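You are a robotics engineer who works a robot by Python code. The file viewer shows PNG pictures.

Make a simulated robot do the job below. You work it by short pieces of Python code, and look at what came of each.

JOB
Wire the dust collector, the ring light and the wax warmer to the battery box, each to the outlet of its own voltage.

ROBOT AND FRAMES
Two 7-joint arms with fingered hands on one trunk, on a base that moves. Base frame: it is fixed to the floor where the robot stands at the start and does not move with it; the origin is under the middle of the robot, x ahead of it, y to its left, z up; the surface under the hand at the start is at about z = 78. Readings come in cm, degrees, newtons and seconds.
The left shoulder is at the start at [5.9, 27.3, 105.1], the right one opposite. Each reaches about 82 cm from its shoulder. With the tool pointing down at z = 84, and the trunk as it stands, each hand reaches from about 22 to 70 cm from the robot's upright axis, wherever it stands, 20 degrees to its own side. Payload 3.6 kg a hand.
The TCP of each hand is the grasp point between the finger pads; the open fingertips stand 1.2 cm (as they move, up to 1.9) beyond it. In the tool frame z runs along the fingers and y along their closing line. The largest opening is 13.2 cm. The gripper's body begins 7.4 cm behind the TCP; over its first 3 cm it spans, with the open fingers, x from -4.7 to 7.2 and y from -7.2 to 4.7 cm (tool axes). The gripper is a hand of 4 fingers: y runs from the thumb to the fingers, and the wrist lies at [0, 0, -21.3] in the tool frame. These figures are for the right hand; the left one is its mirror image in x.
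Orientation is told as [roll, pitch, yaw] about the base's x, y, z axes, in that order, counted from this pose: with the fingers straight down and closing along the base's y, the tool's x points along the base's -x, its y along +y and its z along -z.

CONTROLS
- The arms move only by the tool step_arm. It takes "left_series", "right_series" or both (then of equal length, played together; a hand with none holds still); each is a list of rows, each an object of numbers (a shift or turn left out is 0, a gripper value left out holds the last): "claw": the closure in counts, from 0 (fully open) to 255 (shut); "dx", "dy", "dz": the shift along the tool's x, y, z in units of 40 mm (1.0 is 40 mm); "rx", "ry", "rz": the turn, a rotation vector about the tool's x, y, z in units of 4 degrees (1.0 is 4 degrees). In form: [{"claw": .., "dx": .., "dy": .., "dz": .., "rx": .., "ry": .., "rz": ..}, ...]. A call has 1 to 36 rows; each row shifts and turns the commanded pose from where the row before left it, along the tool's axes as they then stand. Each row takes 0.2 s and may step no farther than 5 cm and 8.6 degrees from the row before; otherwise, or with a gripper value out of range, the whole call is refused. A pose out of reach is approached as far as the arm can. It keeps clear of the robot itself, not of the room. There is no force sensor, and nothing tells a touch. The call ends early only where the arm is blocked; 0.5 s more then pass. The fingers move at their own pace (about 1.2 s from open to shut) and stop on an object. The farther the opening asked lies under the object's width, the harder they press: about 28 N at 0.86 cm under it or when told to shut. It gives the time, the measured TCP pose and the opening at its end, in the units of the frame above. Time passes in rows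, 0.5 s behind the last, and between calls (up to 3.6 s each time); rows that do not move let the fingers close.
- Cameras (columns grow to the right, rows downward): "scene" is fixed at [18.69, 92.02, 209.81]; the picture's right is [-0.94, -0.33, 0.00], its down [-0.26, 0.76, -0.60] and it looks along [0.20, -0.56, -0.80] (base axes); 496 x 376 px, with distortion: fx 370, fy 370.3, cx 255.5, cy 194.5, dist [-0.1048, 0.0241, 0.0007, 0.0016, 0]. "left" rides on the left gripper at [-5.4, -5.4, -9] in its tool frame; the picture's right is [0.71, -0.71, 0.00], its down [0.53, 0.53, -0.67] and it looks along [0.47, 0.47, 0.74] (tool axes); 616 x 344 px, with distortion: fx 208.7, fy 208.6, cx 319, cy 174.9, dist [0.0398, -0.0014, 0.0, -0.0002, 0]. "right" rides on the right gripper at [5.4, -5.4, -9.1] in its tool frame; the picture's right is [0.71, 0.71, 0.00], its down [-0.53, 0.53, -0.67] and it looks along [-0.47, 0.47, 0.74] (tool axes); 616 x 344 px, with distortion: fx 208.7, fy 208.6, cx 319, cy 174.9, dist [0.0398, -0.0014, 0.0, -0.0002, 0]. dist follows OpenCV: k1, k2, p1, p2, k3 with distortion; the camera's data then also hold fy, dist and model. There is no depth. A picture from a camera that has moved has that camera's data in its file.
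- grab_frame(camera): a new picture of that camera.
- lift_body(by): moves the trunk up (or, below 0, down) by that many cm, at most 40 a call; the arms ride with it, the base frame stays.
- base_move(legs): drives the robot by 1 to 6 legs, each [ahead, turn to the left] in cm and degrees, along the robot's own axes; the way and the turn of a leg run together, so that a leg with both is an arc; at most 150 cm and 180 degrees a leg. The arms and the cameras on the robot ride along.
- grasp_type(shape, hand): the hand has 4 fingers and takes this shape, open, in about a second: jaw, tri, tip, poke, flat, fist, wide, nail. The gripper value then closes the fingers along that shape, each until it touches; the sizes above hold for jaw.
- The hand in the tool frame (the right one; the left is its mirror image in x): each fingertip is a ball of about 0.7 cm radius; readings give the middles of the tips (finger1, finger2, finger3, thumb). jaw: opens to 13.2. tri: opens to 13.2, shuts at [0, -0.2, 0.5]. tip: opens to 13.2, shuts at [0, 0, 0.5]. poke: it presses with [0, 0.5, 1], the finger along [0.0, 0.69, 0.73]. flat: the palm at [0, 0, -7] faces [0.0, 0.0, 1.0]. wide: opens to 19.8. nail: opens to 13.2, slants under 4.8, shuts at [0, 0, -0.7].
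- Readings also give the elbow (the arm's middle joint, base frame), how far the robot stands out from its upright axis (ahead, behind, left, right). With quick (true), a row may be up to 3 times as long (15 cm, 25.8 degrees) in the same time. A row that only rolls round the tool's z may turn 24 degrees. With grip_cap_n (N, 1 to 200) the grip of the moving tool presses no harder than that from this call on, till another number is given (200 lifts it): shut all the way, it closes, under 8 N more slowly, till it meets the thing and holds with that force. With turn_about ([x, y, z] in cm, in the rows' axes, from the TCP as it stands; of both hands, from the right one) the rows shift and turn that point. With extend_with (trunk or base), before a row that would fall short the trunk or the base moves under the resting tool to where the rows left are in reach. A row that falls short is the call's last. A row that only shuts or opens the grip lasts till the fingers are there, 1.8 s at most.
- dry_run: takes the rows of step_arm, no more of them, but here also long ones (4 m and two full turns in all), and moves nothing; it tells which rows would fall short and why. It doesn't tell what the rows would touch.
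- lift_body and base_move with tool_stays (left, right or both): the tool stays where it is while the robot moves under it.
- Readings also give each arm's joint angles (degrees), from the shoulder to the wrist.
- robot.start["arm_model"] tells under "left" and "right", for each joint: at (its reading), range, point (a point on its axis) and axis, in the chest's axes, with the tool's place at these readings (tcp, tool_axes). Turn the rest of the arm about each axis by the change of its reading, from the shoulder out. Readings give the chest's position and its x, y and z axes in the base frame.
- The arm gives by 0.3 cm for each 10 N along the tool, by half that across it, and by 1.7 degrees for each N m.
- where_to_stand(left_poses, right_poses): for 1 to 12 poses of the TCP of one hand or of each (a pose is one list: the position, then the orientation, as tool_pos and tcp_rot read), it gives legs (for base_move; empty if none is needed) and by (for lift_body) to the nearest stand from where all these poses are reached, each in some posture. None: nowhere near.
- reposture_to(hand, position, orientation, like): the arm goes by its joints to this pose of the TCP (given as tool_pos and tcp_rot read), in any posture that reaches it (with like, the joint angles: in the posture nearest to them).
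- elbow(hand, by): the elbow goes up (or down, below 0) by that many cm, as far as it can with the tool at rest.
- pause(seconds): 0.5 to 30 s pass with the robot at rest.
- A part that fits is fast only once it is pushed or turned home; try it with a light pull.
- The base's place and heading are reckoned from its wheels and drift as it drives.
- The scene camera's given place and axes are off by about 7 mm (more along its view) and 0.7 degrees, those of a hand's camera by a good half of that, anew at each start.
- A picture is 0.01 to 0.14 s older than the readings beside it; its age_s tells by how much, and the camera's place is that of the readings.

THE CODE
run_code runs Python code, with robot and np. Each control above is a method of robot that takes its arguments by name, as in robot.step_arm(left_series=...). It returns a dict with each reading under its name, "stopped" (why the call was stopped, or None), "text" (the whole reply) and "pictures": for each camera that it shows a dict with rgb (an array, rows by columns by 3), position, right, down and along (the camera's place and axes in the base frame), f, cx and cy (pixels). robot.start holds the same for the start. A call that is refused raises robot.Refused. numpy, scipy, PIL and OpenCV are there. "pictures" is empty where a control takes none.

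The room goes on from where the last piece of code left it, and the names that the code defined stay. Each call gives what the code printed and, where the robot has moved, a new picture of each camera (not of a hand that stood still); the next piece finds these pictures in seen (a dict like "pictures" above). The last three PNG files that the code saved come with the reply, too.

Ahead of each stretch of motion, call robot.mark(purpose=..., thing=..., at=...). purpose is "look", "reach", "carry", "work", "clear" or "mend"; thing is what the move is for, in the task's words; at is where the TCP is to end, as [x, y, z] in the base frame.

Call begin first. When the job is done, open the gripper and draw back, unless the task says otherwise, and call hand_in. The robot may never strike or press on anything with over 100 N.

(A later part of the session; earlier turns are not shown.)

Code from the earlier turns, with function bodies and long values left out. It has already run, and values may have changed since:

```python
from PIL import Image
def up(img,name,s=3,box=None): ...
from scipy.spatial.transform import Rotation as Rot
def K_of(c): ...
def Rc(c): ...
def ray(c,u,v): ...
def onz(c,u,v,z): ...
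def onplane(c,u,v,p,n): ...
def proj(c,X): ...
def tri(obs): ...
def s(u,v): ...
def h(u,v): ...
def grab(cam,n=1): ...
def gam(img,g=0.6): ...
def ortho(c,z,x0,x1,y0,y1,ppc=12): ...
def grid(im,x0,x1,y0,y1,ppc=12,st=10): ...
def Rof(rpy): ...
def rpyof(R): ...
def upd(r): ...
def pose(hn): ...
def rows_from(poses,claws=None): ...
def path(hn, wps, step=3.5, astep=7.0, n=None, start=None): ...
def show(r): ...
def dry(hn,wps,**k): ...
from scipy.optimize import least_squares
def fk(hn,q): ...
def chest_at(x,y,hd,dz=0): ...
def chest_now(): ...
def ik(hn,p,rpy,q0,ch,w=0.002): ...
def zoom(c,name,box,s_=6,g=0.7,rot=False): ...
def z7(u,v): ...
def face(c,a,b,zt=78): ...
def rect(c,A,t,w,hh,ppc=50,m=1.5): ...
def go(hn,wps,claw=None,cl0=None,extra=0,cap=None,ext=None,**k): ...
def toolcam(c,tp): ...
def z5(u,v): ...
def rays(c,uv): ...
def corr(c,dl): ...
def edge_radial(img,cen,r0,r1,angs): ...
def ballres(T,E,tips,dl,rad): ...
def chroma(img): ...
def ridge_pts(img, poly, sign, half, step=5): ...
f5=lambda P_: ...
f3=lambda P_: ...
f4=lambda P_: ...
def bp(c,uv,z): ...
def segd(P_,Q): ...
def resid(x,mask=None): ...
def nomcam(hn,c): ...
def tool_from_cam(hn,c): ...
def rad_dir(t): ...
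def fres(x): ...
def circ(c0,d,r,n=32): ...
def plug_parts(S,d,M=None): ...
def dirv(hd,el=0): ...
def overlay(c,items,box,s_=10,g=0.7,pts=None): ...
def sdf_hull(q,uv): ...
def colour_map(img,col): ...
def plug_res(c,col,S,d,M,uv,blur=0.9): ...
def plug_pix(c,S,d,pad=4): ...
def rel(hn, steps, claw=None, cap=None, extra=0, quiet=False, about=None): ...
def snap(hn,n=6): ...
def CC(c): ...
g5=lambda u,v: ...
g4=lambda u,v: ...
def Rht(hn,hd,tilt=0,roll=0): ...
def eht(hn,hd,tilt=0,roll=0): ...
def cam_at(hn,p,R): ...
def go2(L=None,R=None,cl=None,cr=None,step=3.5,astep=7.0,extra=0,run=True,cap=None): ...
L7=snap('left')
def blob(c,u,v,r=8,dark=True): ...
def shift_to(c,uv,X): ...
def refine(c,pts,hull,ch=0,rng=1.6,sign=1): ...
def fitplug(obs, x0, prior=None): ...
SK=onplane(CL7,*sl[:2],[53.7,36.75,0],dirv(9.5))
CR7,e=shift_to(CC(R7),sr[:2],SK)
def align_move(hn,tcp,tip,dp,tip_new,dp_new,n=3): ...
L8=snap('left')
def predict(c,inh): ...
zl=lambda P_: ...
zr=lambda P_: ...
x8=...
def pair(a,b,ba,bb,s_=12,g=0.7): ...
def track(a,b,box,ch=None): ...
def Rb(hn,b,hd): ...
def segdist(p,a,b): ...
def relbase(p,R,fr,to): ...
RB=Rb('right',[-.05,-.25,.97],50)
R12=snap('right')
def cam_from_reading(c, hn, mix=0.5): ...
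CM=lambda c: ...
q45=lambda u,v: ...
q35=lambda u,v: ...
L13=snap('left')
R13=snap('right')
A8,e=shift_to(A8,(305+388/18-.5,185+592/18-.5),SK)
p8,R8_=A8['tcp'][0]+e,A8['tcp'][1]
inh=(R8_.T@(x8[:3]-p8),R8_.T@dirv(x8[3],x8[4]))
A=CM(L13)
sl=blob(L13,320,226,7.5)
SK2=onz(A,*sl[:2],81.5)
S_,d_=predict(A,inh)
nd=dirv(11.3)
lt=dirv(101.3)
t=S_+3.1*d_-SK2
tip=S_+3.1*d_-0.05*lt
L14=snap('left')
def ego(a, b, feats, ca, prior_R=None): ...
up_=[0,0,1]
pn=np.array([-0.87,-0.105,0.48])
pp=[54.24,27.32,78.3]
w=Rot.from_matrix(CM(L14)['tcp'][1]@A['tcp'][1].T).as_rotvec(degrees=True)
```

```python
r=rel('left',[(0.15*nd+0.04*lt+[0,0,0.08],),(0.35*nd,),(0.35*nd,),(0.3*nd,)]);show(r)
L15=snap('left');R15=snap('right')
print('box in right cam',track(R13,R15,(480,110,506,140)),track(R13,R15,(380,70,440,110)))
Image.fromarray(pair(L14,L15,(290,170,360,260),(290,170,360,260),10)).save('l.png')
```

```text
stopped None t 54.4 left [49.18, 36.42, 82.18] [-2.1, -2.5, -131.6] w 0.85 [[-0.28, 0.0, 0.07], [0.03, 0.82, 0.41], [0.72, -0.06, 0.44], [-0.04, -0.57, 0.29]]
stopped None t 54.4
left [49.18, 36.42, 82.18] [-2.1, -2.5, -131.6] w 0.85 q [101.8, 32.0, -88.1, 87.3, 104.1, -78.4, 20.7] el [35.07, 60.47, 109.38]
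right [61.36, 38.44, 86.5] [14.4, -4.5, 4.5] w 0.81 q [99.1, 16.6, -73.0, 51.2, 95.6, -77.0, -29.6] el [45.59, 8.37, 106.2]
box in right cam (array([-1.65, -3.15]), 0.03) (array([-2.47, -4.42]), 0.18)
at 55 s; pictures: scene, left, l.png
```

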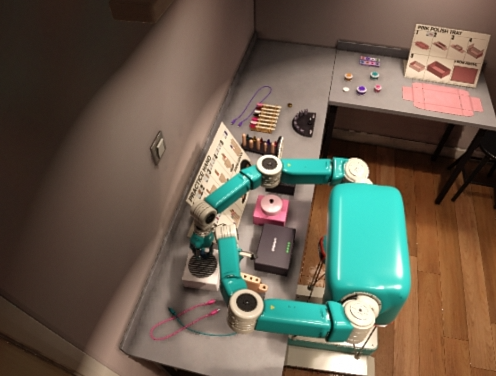

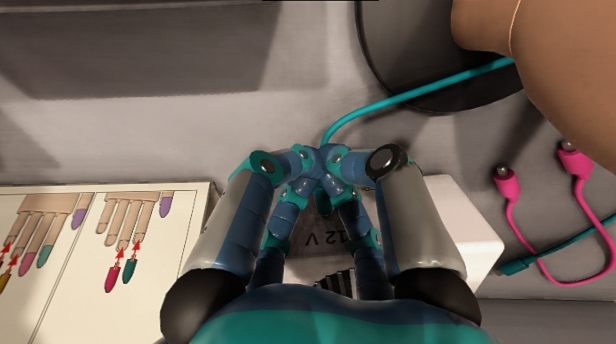

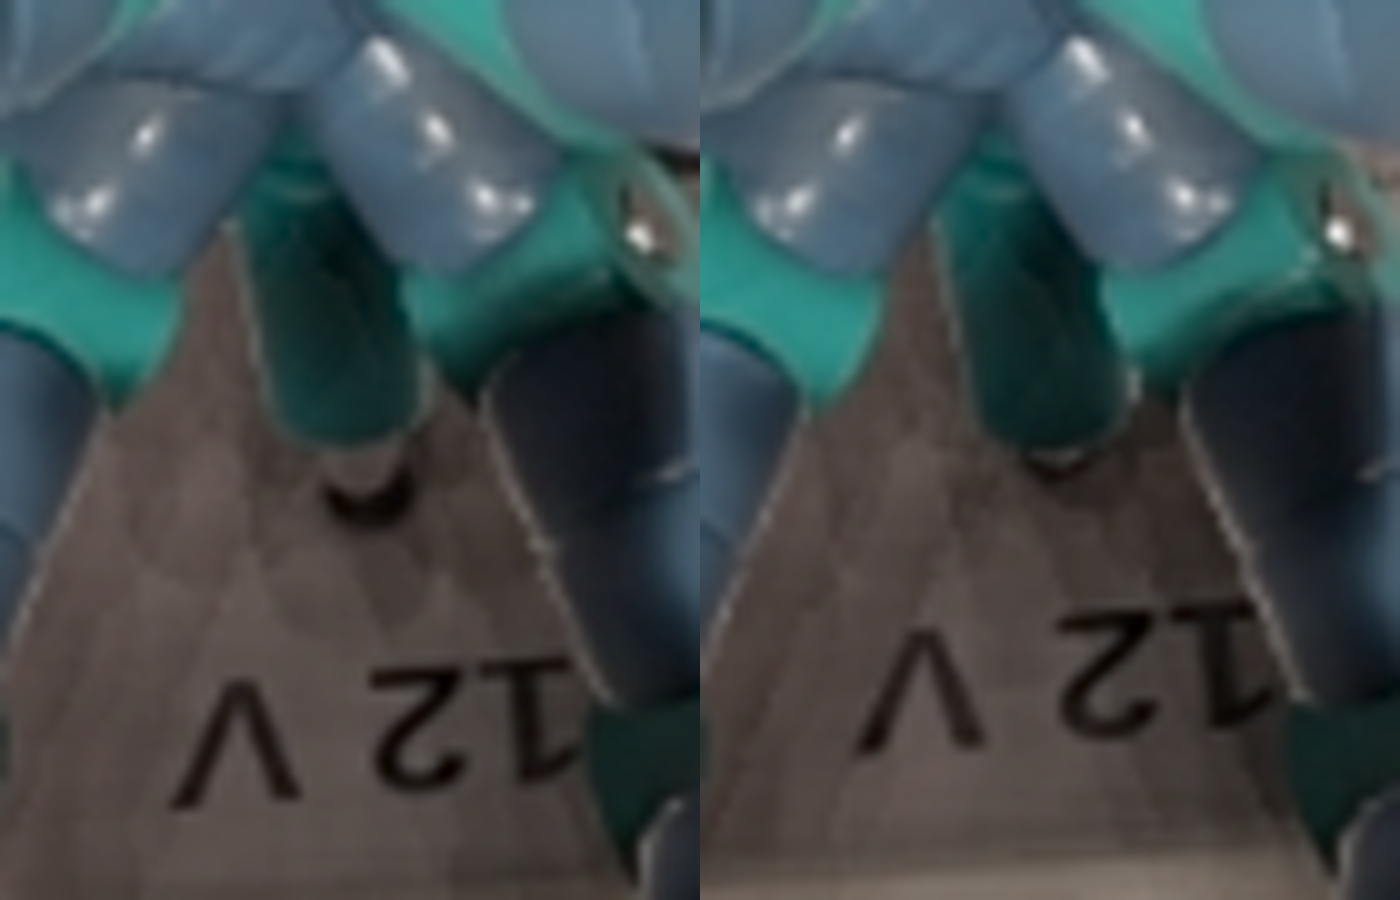

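```python
p7,R7_=L7['tcp']
TR7=toolcam(CR7,(p7,R7_))
for nm,uv in[('PIP',(393.3,103)),('DIP',(407.5,76.7))]: print(nm,[onplane(TR7,*uv,[o,0,0],[1,0,0]) for o in(-0.65,-0.8)])
for uv in[(380.5,108),(383,120),(383,135),(390,92),(396,82),(413,59),(405,65)]: print('outline',uv,onplane(TR7,*uv,[0,0,0],[1,0,0]))
A15=CM(L15);p,R=A15['tcp']
for nm,t in[('f2',[0,1,0]),('f3',[1,0,0])]:
    for r_,z in[(3.9,-3.3),(2.4,-0.9)]:
        q=p+R@(np.array(t)*r_+[0,0,z]);print(nm,r_,'dist to face',(SK2-q)@nd,'z',q[2])
w=Rot.from_matrix(A15['tcp'][1]@CM(L14)['tcp'][1].T).as_rotvec(degrees=True);print(w)
A14=CM(L14)
_=ego(L14,L15,[(168,210,8,pp,pn),(130,261,9,pp,pn),(116,285,9,pp,pn),(51,213,9,pp,pn),(501,181,7,[0,0,78.7],up_),(208,189,6,pp,pn),(503,271,7,[0,0,78.7],up_)],A14,w)
print('label',track(L14,L15,(307,237,321,251)), proj(A14,[54.05,36.24,83.56]))
zoom(R15,'r.png',(380,0,616,160),6,0.6);zoom(L15,'l.png',(255,190,395,290),9,0.7)
```

```text
PIP [array([-0.65,  3.77, -3.12]), array([-0.8 ,  3.84, -3.18])]
DIP [array([-0.65,  2.41, -0.65]), array([-0.8 ,  2.49, -0.73])]
outline (380.5, 108) [ 0.    4.73 -3.35]
outline (383, 120) [ 0.    4.51 -4.5 ]
outline (383, 135) [ 0.    4.53 -5.93]
outline (390, 92) [ 0.   3.8 -1.8]
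outline (396, 82) [ 0.    3.2  -0.82]
outline (413, 59) [0.   1.53 1.42]
outline (405, 65) [0.   2.31 0.83]
f2 3.9 dist to face 2.119653072542095 z 85.43540912806746
f2 2.4 dist to face 3.1590755487118987 z 83.0936188078715
f3 3.9 dist to face 1.3636401675170378 z 85.40676403356858
f3 2.4 dist to face 2.6938368379272513 z 83.07599105741063
[ 0.02  0.46 -0.28]
(168, 210) [-4.71 -4.49] 0.02 [55.44 24.26 79.81]
(130, 261) [-6.4  -3.73] 0.01 [57.43 22.71 83.08]
(116, 285) [-7.29 -2.7 ] 0.0 [58.22 22.37 84.43]
(51, 213) [-7.51 -4.4 ] 0.01 [56.47 15.03 79.66]
(501, 181) [ 3.67 -6.31] 0.02 [51.43 50.62 78.7 ]
(208, 189) [-3.4 -5.3] 0.01 [54.29 27.09 78.34]
(503, 271) [ 3.66 -1.53] 0.01 [64.9  59.07 78.7 ]
[ 0.63  0.14  0.01 -0.04  0.51 -0.16] [0.01 0.02 0.02 0.05 0.11 0.06] [ 0.2 -0.3 -0.1  0.2  0.  -1.3 -0.1  0.4  0.3 -0.  -0.3  1.3 -0.1 -0.3 -0.3  0.4  0.8]
label (array([-1.72, -5.52]), 0.11) [[314.66 246.24]]
at 55 s; pictures: r.png, l.png
```

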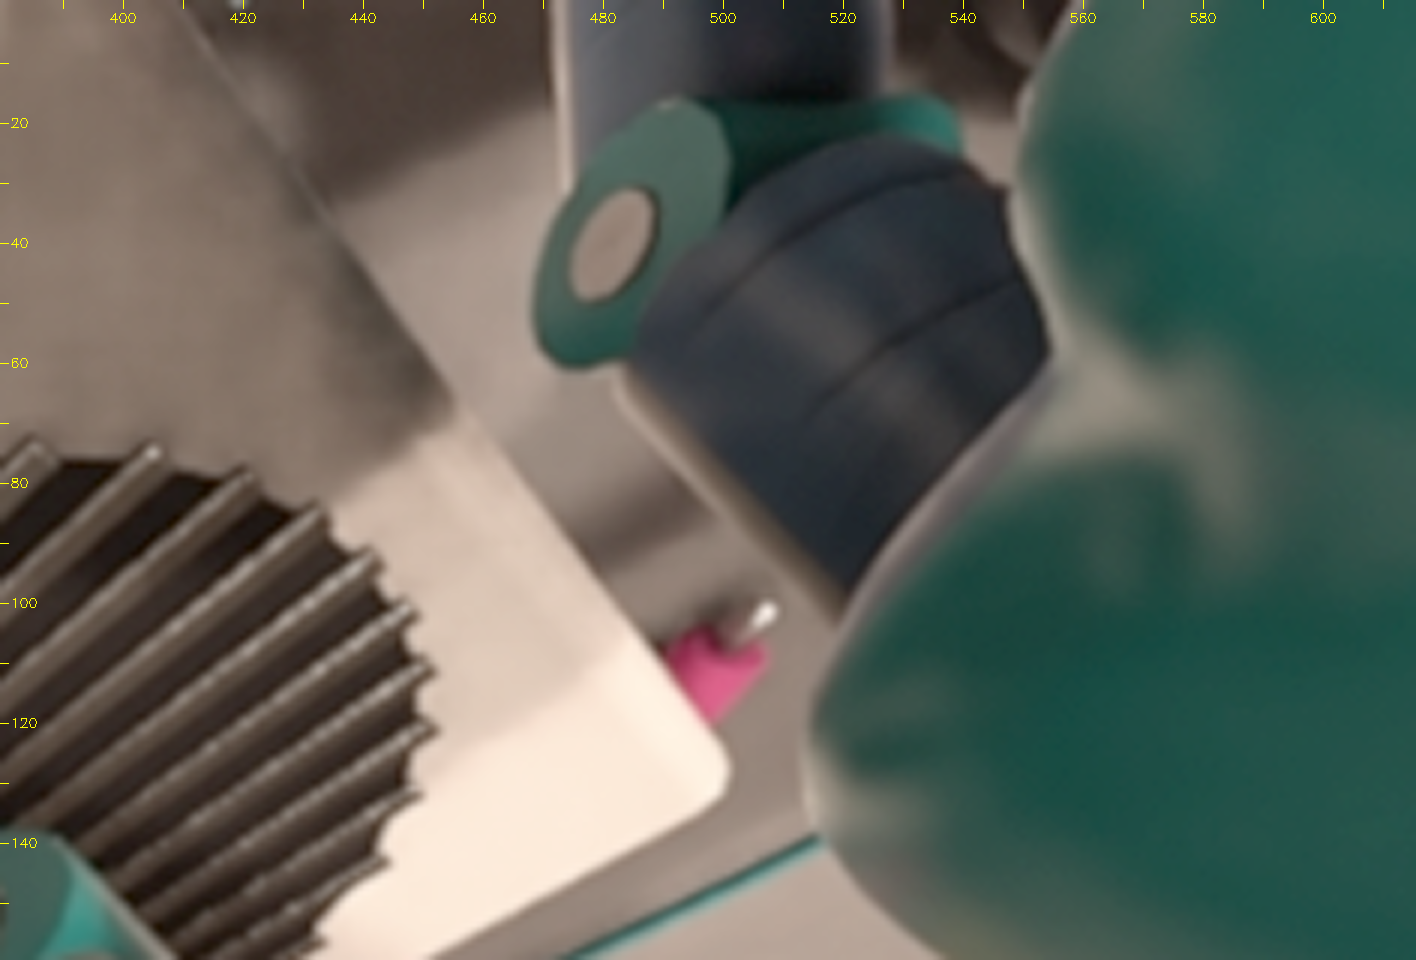

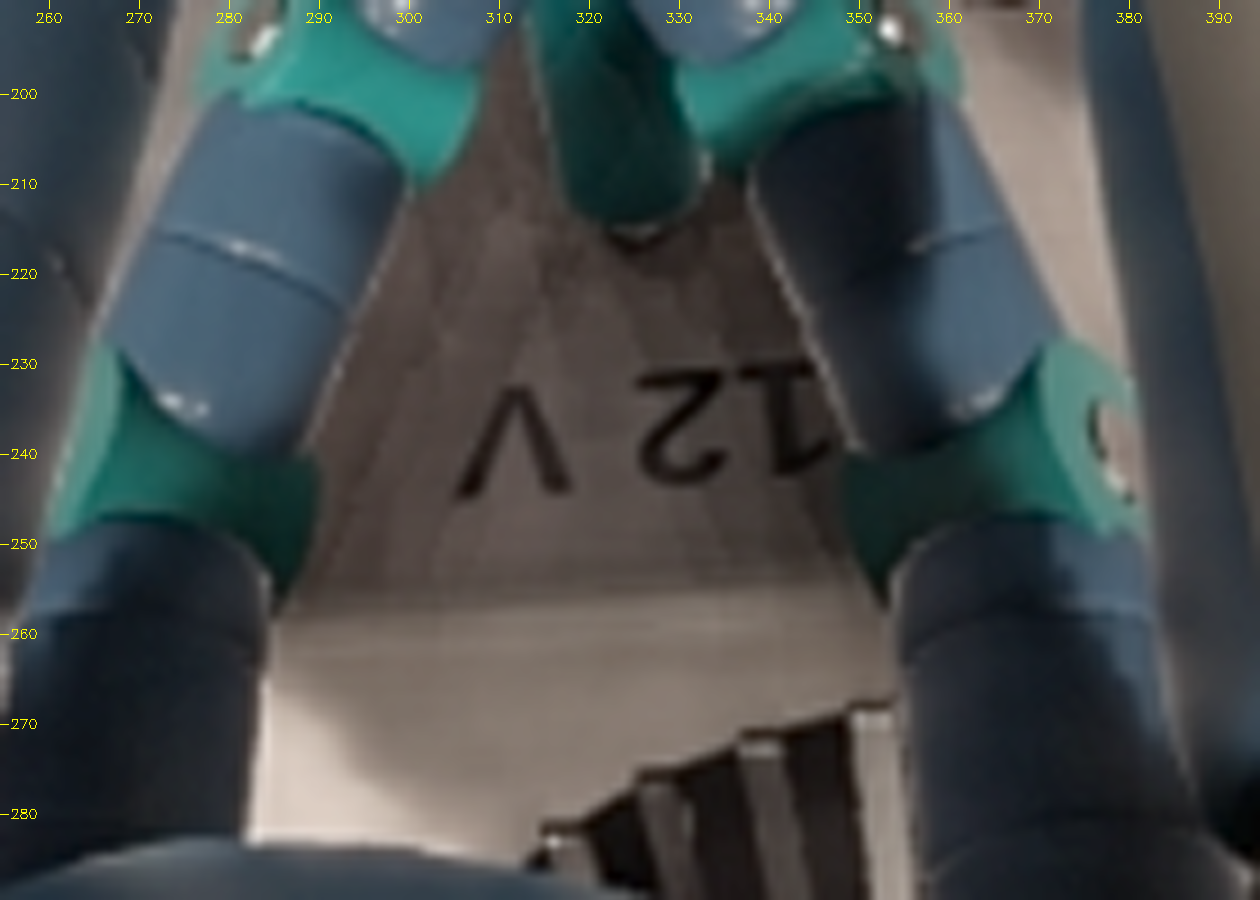

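```python
r=rel('left',[(0.2*nd+[0,0,0.05],),(0.2*nd,)]);print(r['text'])
L16=snap('left');R16=snap('right')
print('box in right cam',track(R15,R16,(480,110,506,140)),track(R15,R16,(380,70,440,110)))
print('label',track(L15,L16,(305,231,319,246)),'poster',track(L15,L16,(198,177,212,190)))
Image.fromarray(pair(L15,L16,(290,170,360,260),(290,170,360,260),10)).save('l.png')
```

```text
stopped None t 57.4 left [49.67, 36.31, 82.26] [-2.0, -2.6, -131.5] w 0.85 [[-0.28, 0.0, 0.07], [0.03, 0.82, 0.41], [0.72, -0.06, 0.44], [-0.04, -0.57, 0.29]]
clock: 57.4
left_tool_pos: [49.67, 36.31, 82.26]
left_tcp_rot: [-2.0, -2.6, -131.5]
left_grip_width: 0.85
left_shape: jaw
left_fingertips: [[-0.28, 0.0, 0.07], [0.03, 0.82, 0.41], [0.72, -0.06, 0.44], [-0.04, -0.57, 0.29]]
left_joint angles: [101.8, 31.8, -88.0, 86.3, 104.2, -78.7, 19.9]
left_elbow: [34.96, 60.22, 109.42]
right_tool_pos: [61.36, 38.43, 86.47]
right_tcp_rot: [14.3, -4.5, 4.5]
right_grip_width: 0.84
right_shape: jaw
right_fingertips: [[1.08, -0.02, 0.48], [-0.01, 1.08, 0.48], [-1.07, 0.03, 0.51], [0.0, -1.0, 0.55]]
right_joint angles: [99.1, 16.6, -73.0, 51.3, 95.6, -77.0, -29.6]
right_elbow: [45.59, 8.37, 106.2]
left joints allow a turn about the tool's z of: [190.0, -180.0]
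trunk travel left (down, up): [-29.9, 37.7]
robot x, y, heading: [4.84, 23.22, 11.3]
stands out: [62.8, 25.6, 37.1, 34.5]
chest position: [6.58, 23.64, 102.35]
chest axes: [[0.9768, 0.1928, -0.0935], [-0.1937, 0.9811, -0.0002], [0.0917, 0.0183, 0.9956]]
box in right cam (array([-0.56, -0.35]), 0.13) (array([0.29, 0.53]), 0.06)
label (array([-1.09, -4.15]), 0.05) poster (array([-2.17, -3.95]), 0.0)
at 58 s; pictures: scene, left, l.png
```

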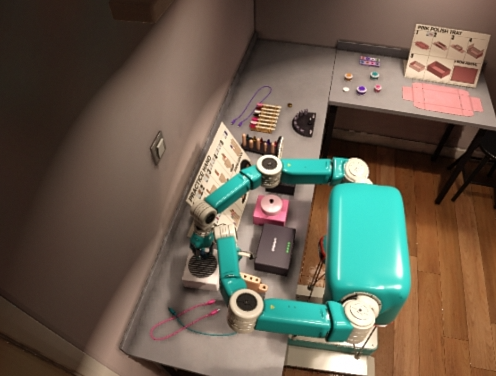

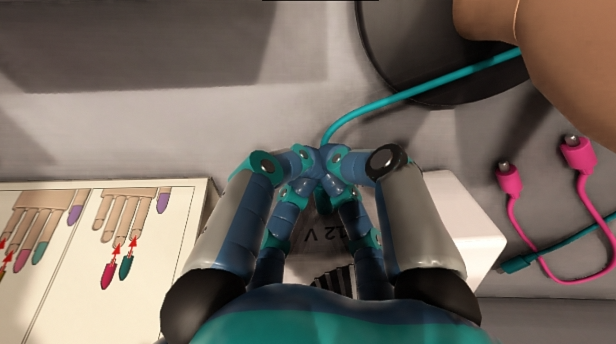

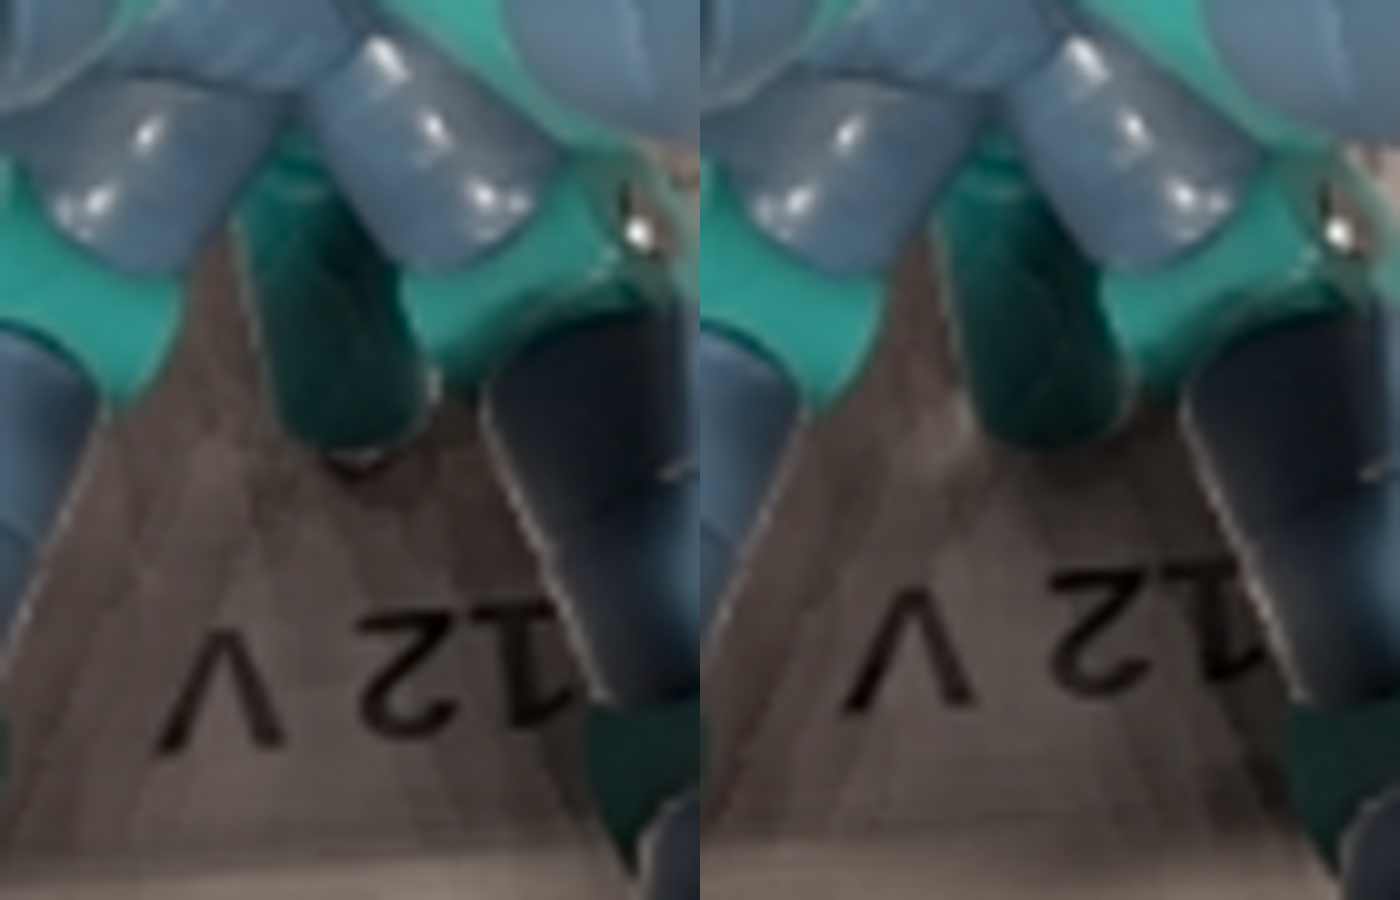

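```python
r=rel('left',[(0.2*nd,),(0.15*nd,)])
L17=snap('left');R17=snap('right')
print('box in right cam',track(R16,R17,(380,70,440,110)))
print('label',track(L16,L17,(304,227,318,242)),'poster',track(L16,L17,(196,173,210,186)),'plug',track(L16,L17,(312,203,336,213),[-1,1,0]))
Image.fromarray(pair(L16,L17,(290,170,360,260),(290,170,360,260),10)).save('l.png')
zoom(R17,'r.png',(380,0,616,160),5,0.6)
```

```text
stopped None t 60.3 left [50.02, 36.4, 82.41] [-2.1, -2.7, -131.6] w 0.85 [[-0.28, 0.0, 0.07], [0.03, 0.82, 0.41], [0.72, -0.06, 0.44], [-0.04, -0.57, 0.29]]
box in right cam (array([-2.78,  2.89]), 0.06)
label (array([ 0.37, -1.73]), 0.03) poster (array([-0.04, -2.39]), 0.0) plug (array([0.12, 0.1 ]), 0.02)
at 61 s; pictures: scene, l.png, r.png
```

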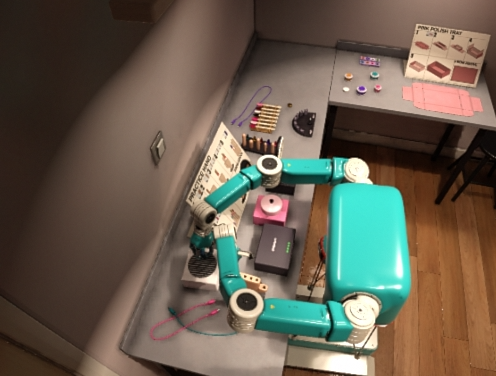

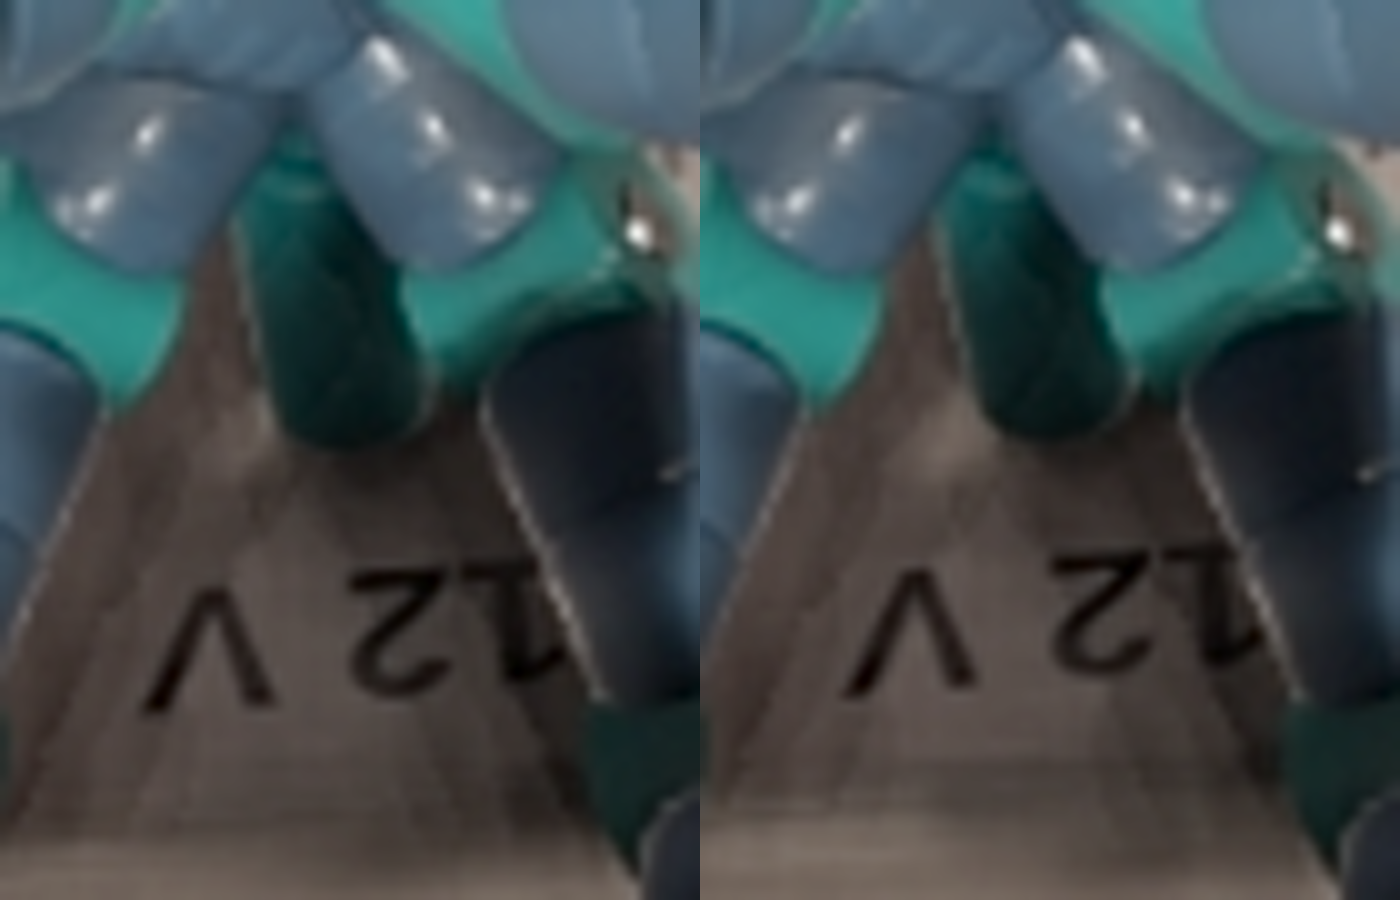

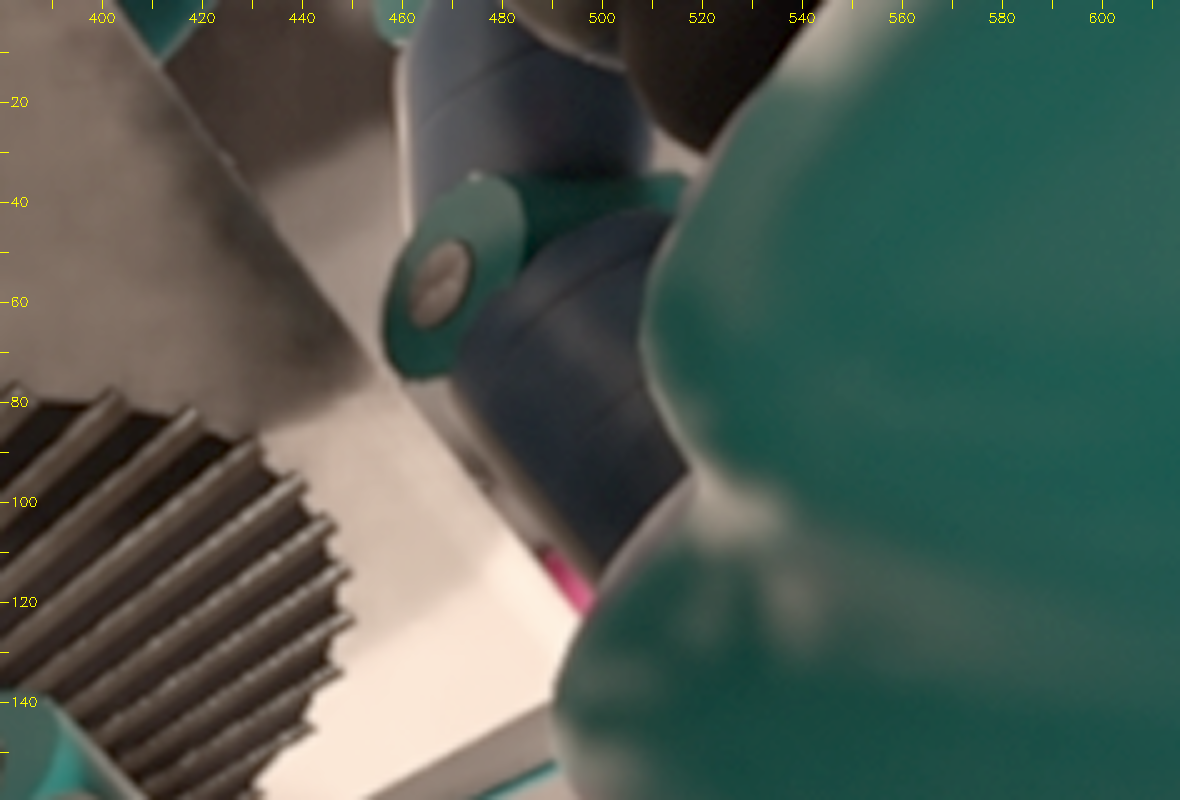

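```python
r=rel('left',[(-0.4*nd,),(-0.3*nd,)])
L18=snap('left');R18=snap('right')
print('box in right cam',track(R17,R18,(380,70,440,110)))
print('label',track(L17,L18,(304,225,318,240)),'poster',track(L17,L18,(196,171,210,184)),'plug',track(L17,L18,(312,203,336,216),[-1,1,0]))
Image.fromarray(pair(L17,L18,(290,170,360,260),(290,170,360,260),10)).save('l.png')
```

```text
stopped None t 63.2 left [49.82, 36.5, 82.47] [-1.5, -2.1, -131.1] w 0.85 [[-0.28, 0.0, 0.07], [0.03, 0.82, 0.41], [0.72, -0.06, 0.44], [-0.04, -0.57, 0.29]]
box in right cam (array([0.38, 0.09]), 0.04)
label (array([-1.4 , -0.51]), 0.07) poster (array([-1.22, -1.61]), 0.01) plug (array([-0.72, -1.5 ]), 0.05)
at 63 s; pictures: scene, l.png
```

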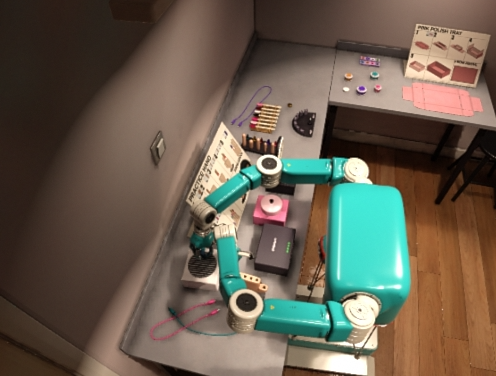

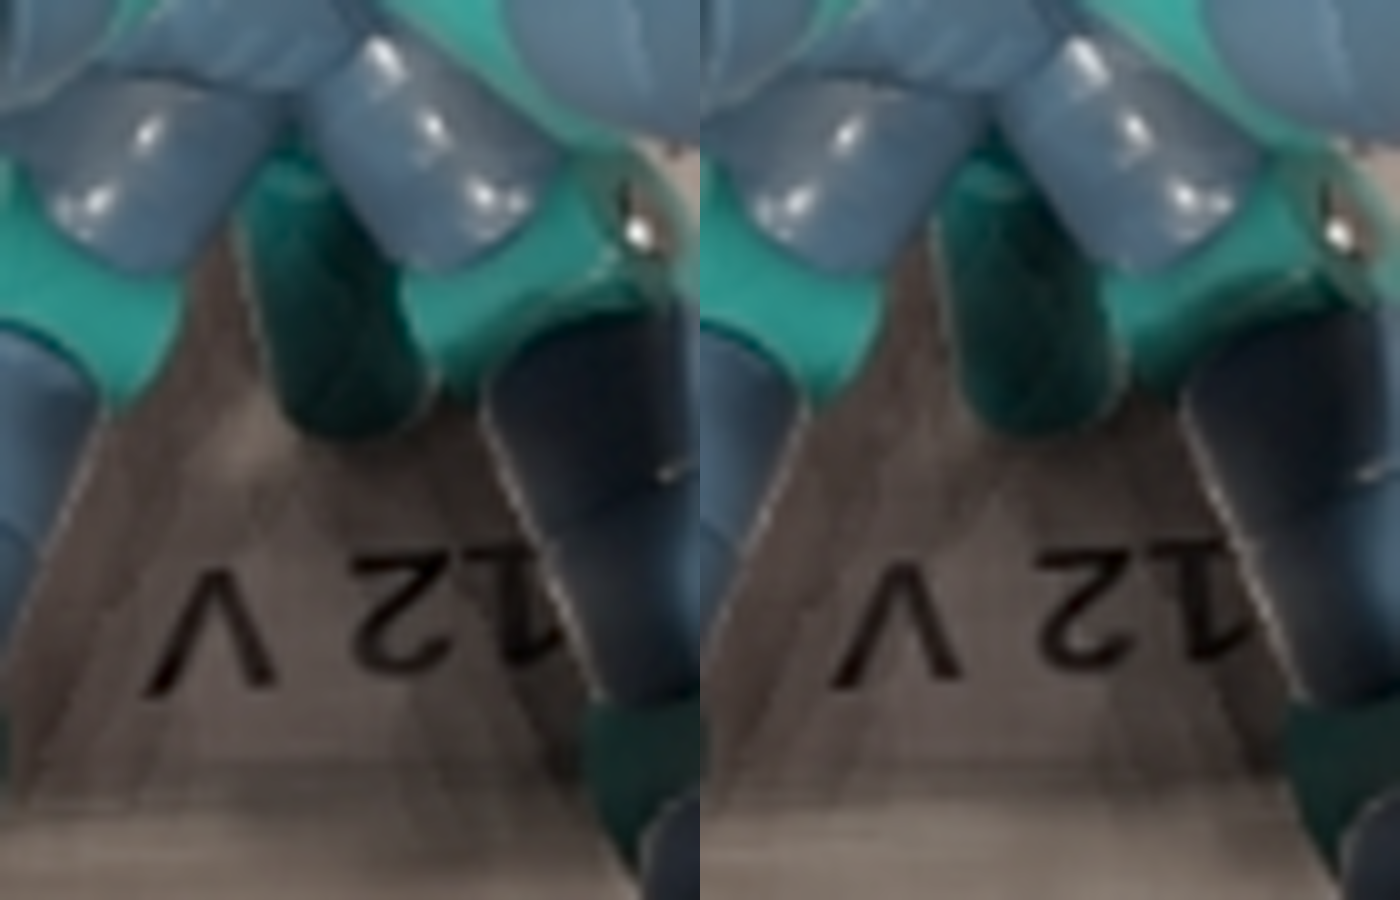

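```python
r=rel('left',[(-0.22*nd,)])
L19=snap('left');R19=snap('right')
print('box in right cam',track(R18,R19,(380,70,440,110)))
print('label',track(L18,L19,(303,224,317,239)),'poster',track(L18,L19,(196,171,210,184)),'plug',track(L18,L19,(312,203,336,216),[-1,1,0]))
Image.fromarray(pair(L18,L19,(290,170,360,260),(290,170,360,260),10)).save('l.png')
B=CM(R12);Image.fromarray(grid(ortho(B,78.6,45,72,45,72,35),45,72,45,72,35,5)).save('o.png')
```

```text
stopped None t 63.8 left [49.77, 36.51, 82.51] [-1.5, -2.0, -131.0] w 0.85 [[-0.28, 0.0, 0.07], [0.03, 0.82, 0.41], [0.72, -0.06, 0.44], [-0.04, -0.57, 0.29]]
box in right cam (array([-0.22, -0.31]), 0.02)
label (array([-1.38, -0.56]), 0.06) poster (array([-0.63, -0.32]), 0.01) plug (array([-0.91, -0.85]), 0.08)
at 64 s; pictures: scene, l.png, o.png
```

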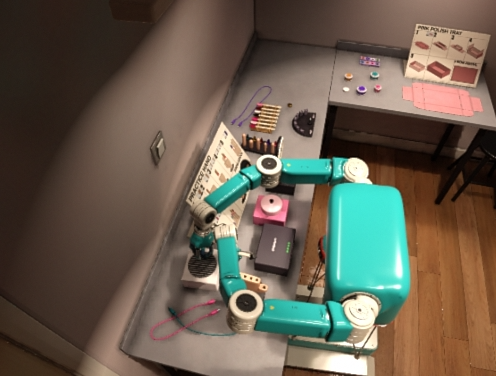

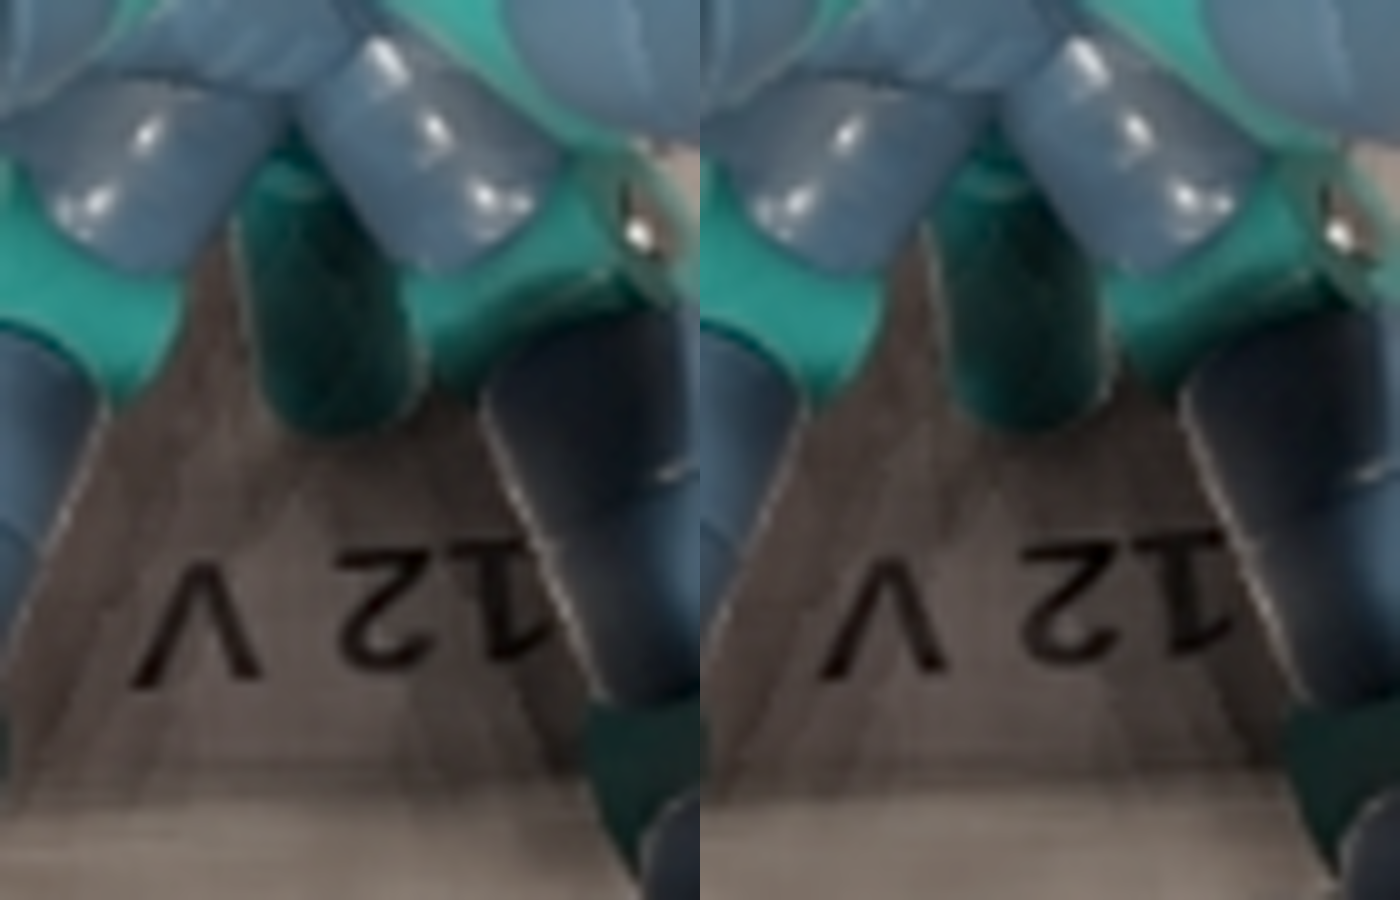

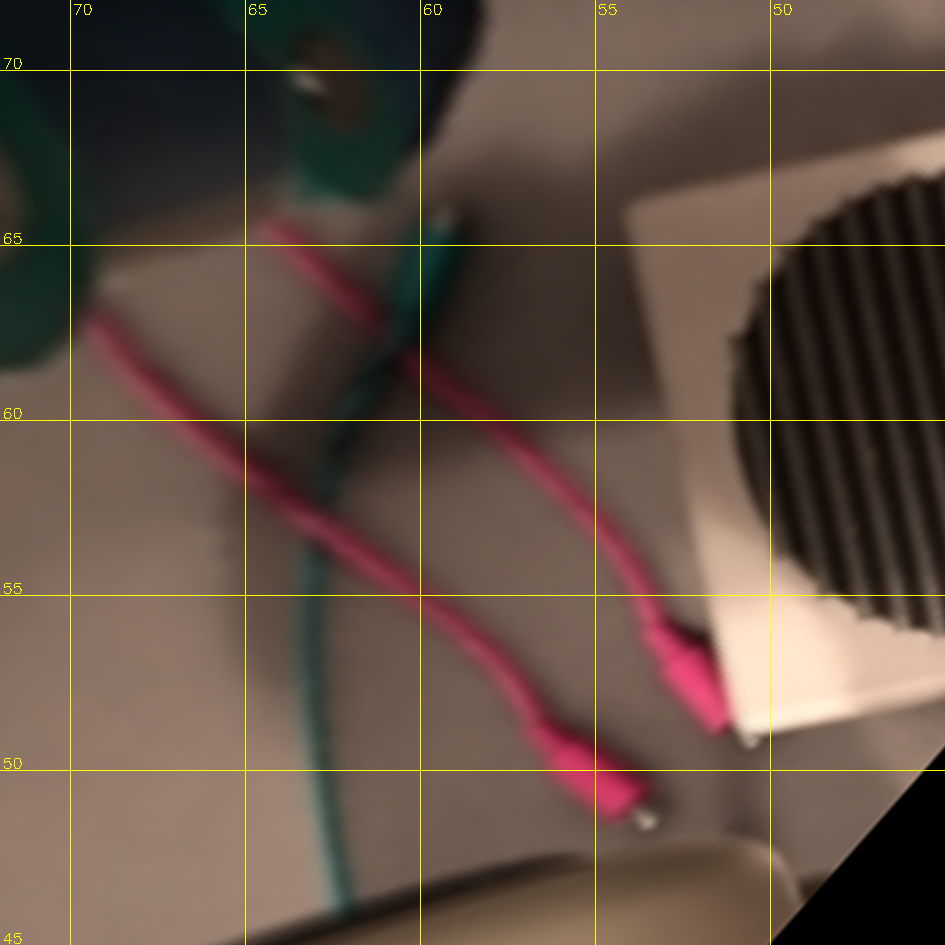

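```python
robot.mark(purpose='clear',thing='teal plug in the dust collector',at=[49.3,36.5,88])
r=rel('left',[(0.15*nd,),([0,0,0],),([0,0,0.0],)],claw=[240,222,218],quiet=True)
r=rel('left',[(-0.2*nd+[0,0,0.9],),(-0.3*nd+[0,0,1.6],)],claw=[215,205])
L20=snap('left')
Image.fromarray(overlay(L20,[],(270,110,380,240),8)).save('l.png')
zoom(grab('scene',6),'s.png',(130,230,300,376),7)
```

```text
stopped None t 66.3 left [49.38, 36.47, 84.71] [-1.6, -2.1, -131.2] w 2.47 [[-1.95, 0.05, 0.46], [0.0, 1.85, 0.64], [1.93, 0.01, 0.52], [0.01, -1.97, 0.49]]
at 66 s; pictures: scene, left, l.png, s.png
```

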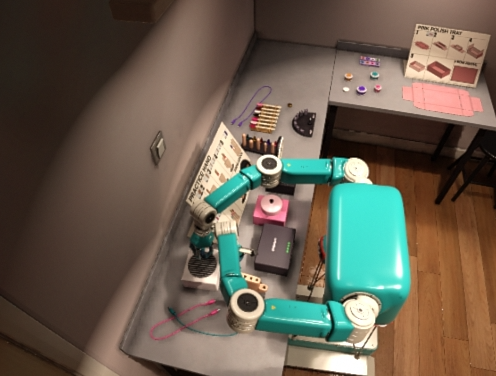

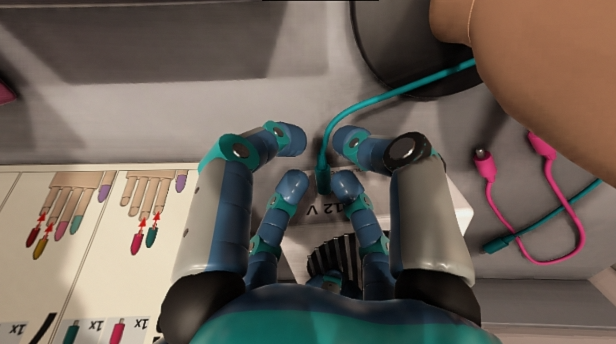

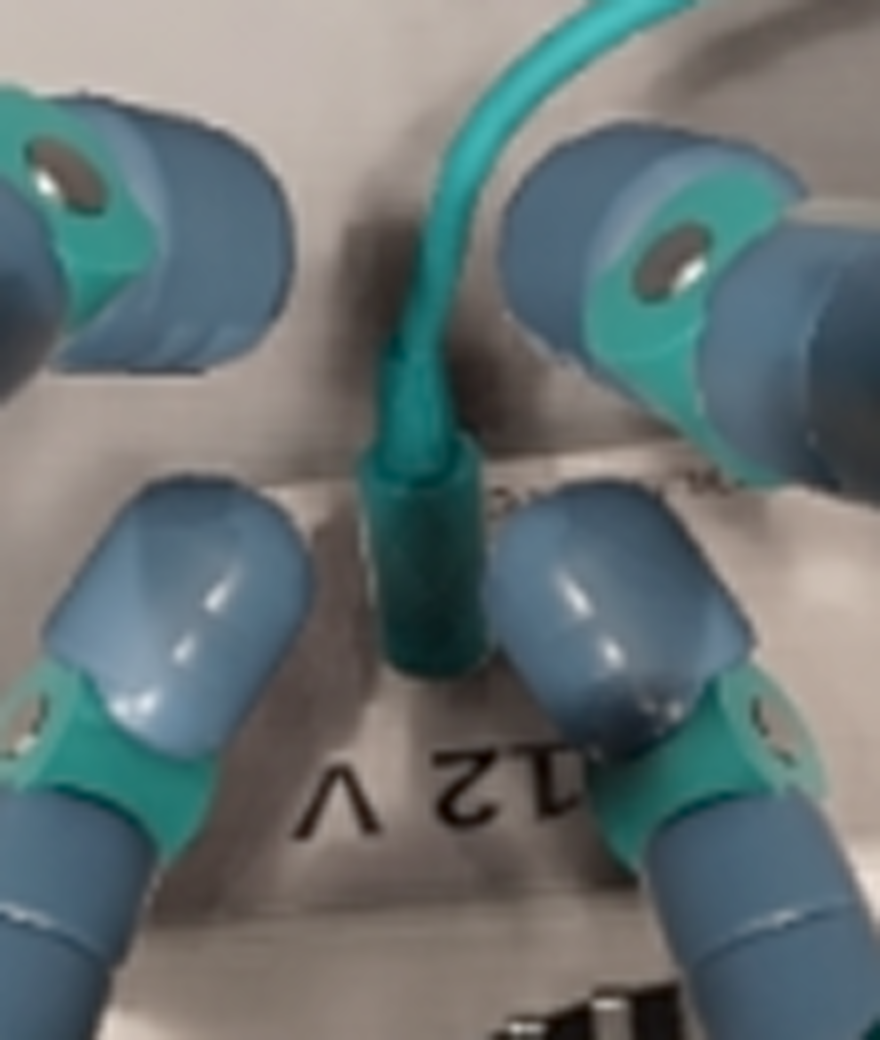

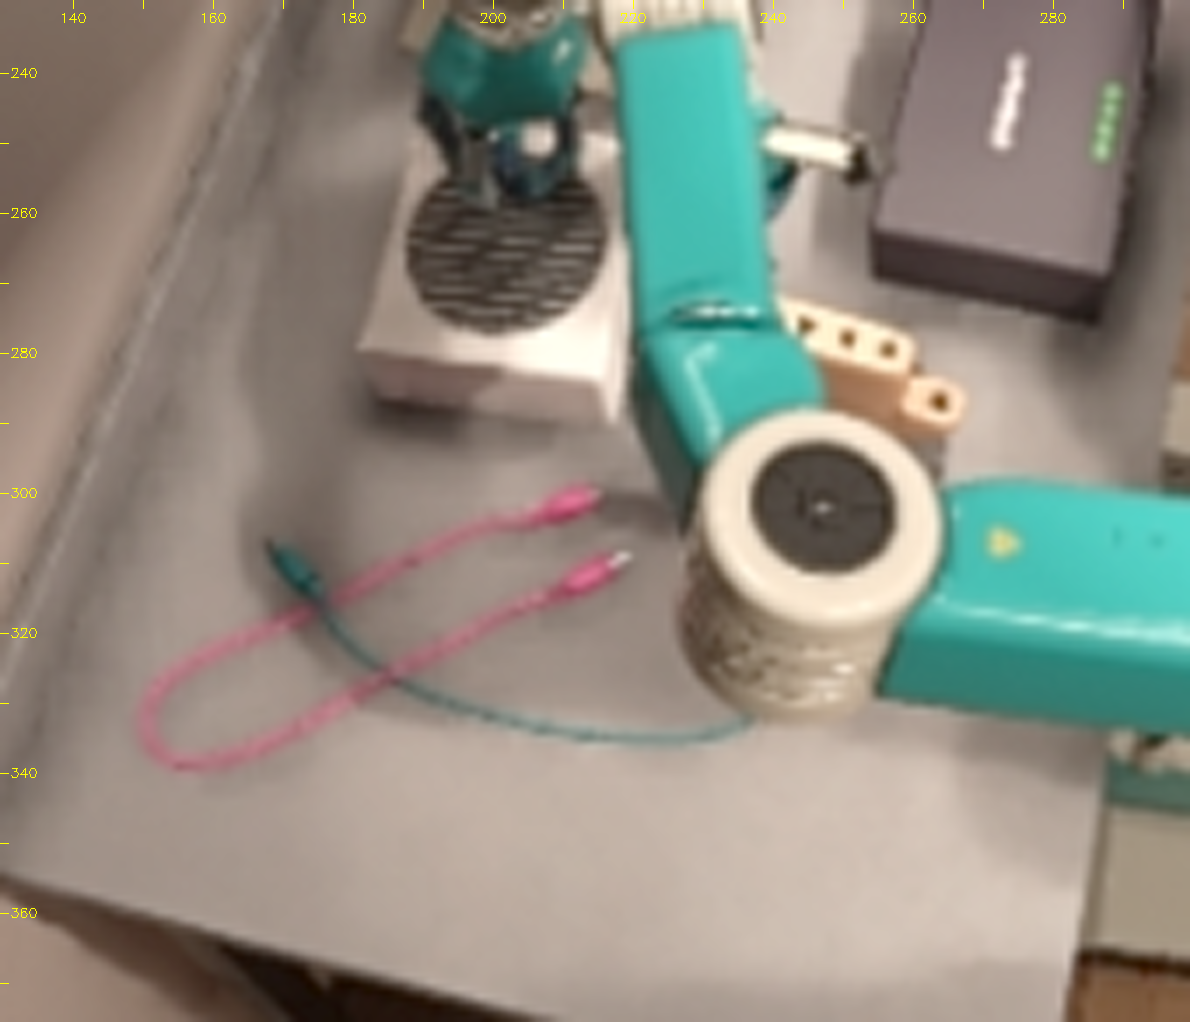

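```python
robot.mark(purpose='reach',thing='pink plug lying across the teal cord',at=[51.8,56.7,79.3])
r=go2(L=[([49.8,37,91],eht('left',0)),([52,44,94.5],eht('left',-15)),([52,53,92],eht('left',-33)),([51.8,56.7,84],eht('left',-40))],
      R=[([61,37.5,94],rpyof(RB)),([60.5,35,104],rpyof(RB)),([57,24,109],rpyof(RB))],cl=177,cr=225)
L21=snap('left');A=CM(L21)
Image.fromarray(grid(ortho(A,78.65,42,70,46,74,35),42,70,46,74,35,2)).save('o.png')
zoom(L21,'l.png',(230,40,450,220),6)
```

```text
stopped None t 69.3
left [51.71, 56.7, 84.3] [0.1, 0.1, -175.0] w 3.94 q [92.6, 57.5, -81.4, 90.4, 98.6, -83.3, -44.7] el [27.63, 73.17, 108.64]
right [57.21, 24.24, 108.43] [14.0, -3.8, 4.5] w 1.41 q [112.2, 44.3, -63.4, 73.2, 109.8, -98.2, -24.1] el [44.66, -5.1, 117.47]
at 69 s; pictures: scene, right, left, o.png, l.png
```

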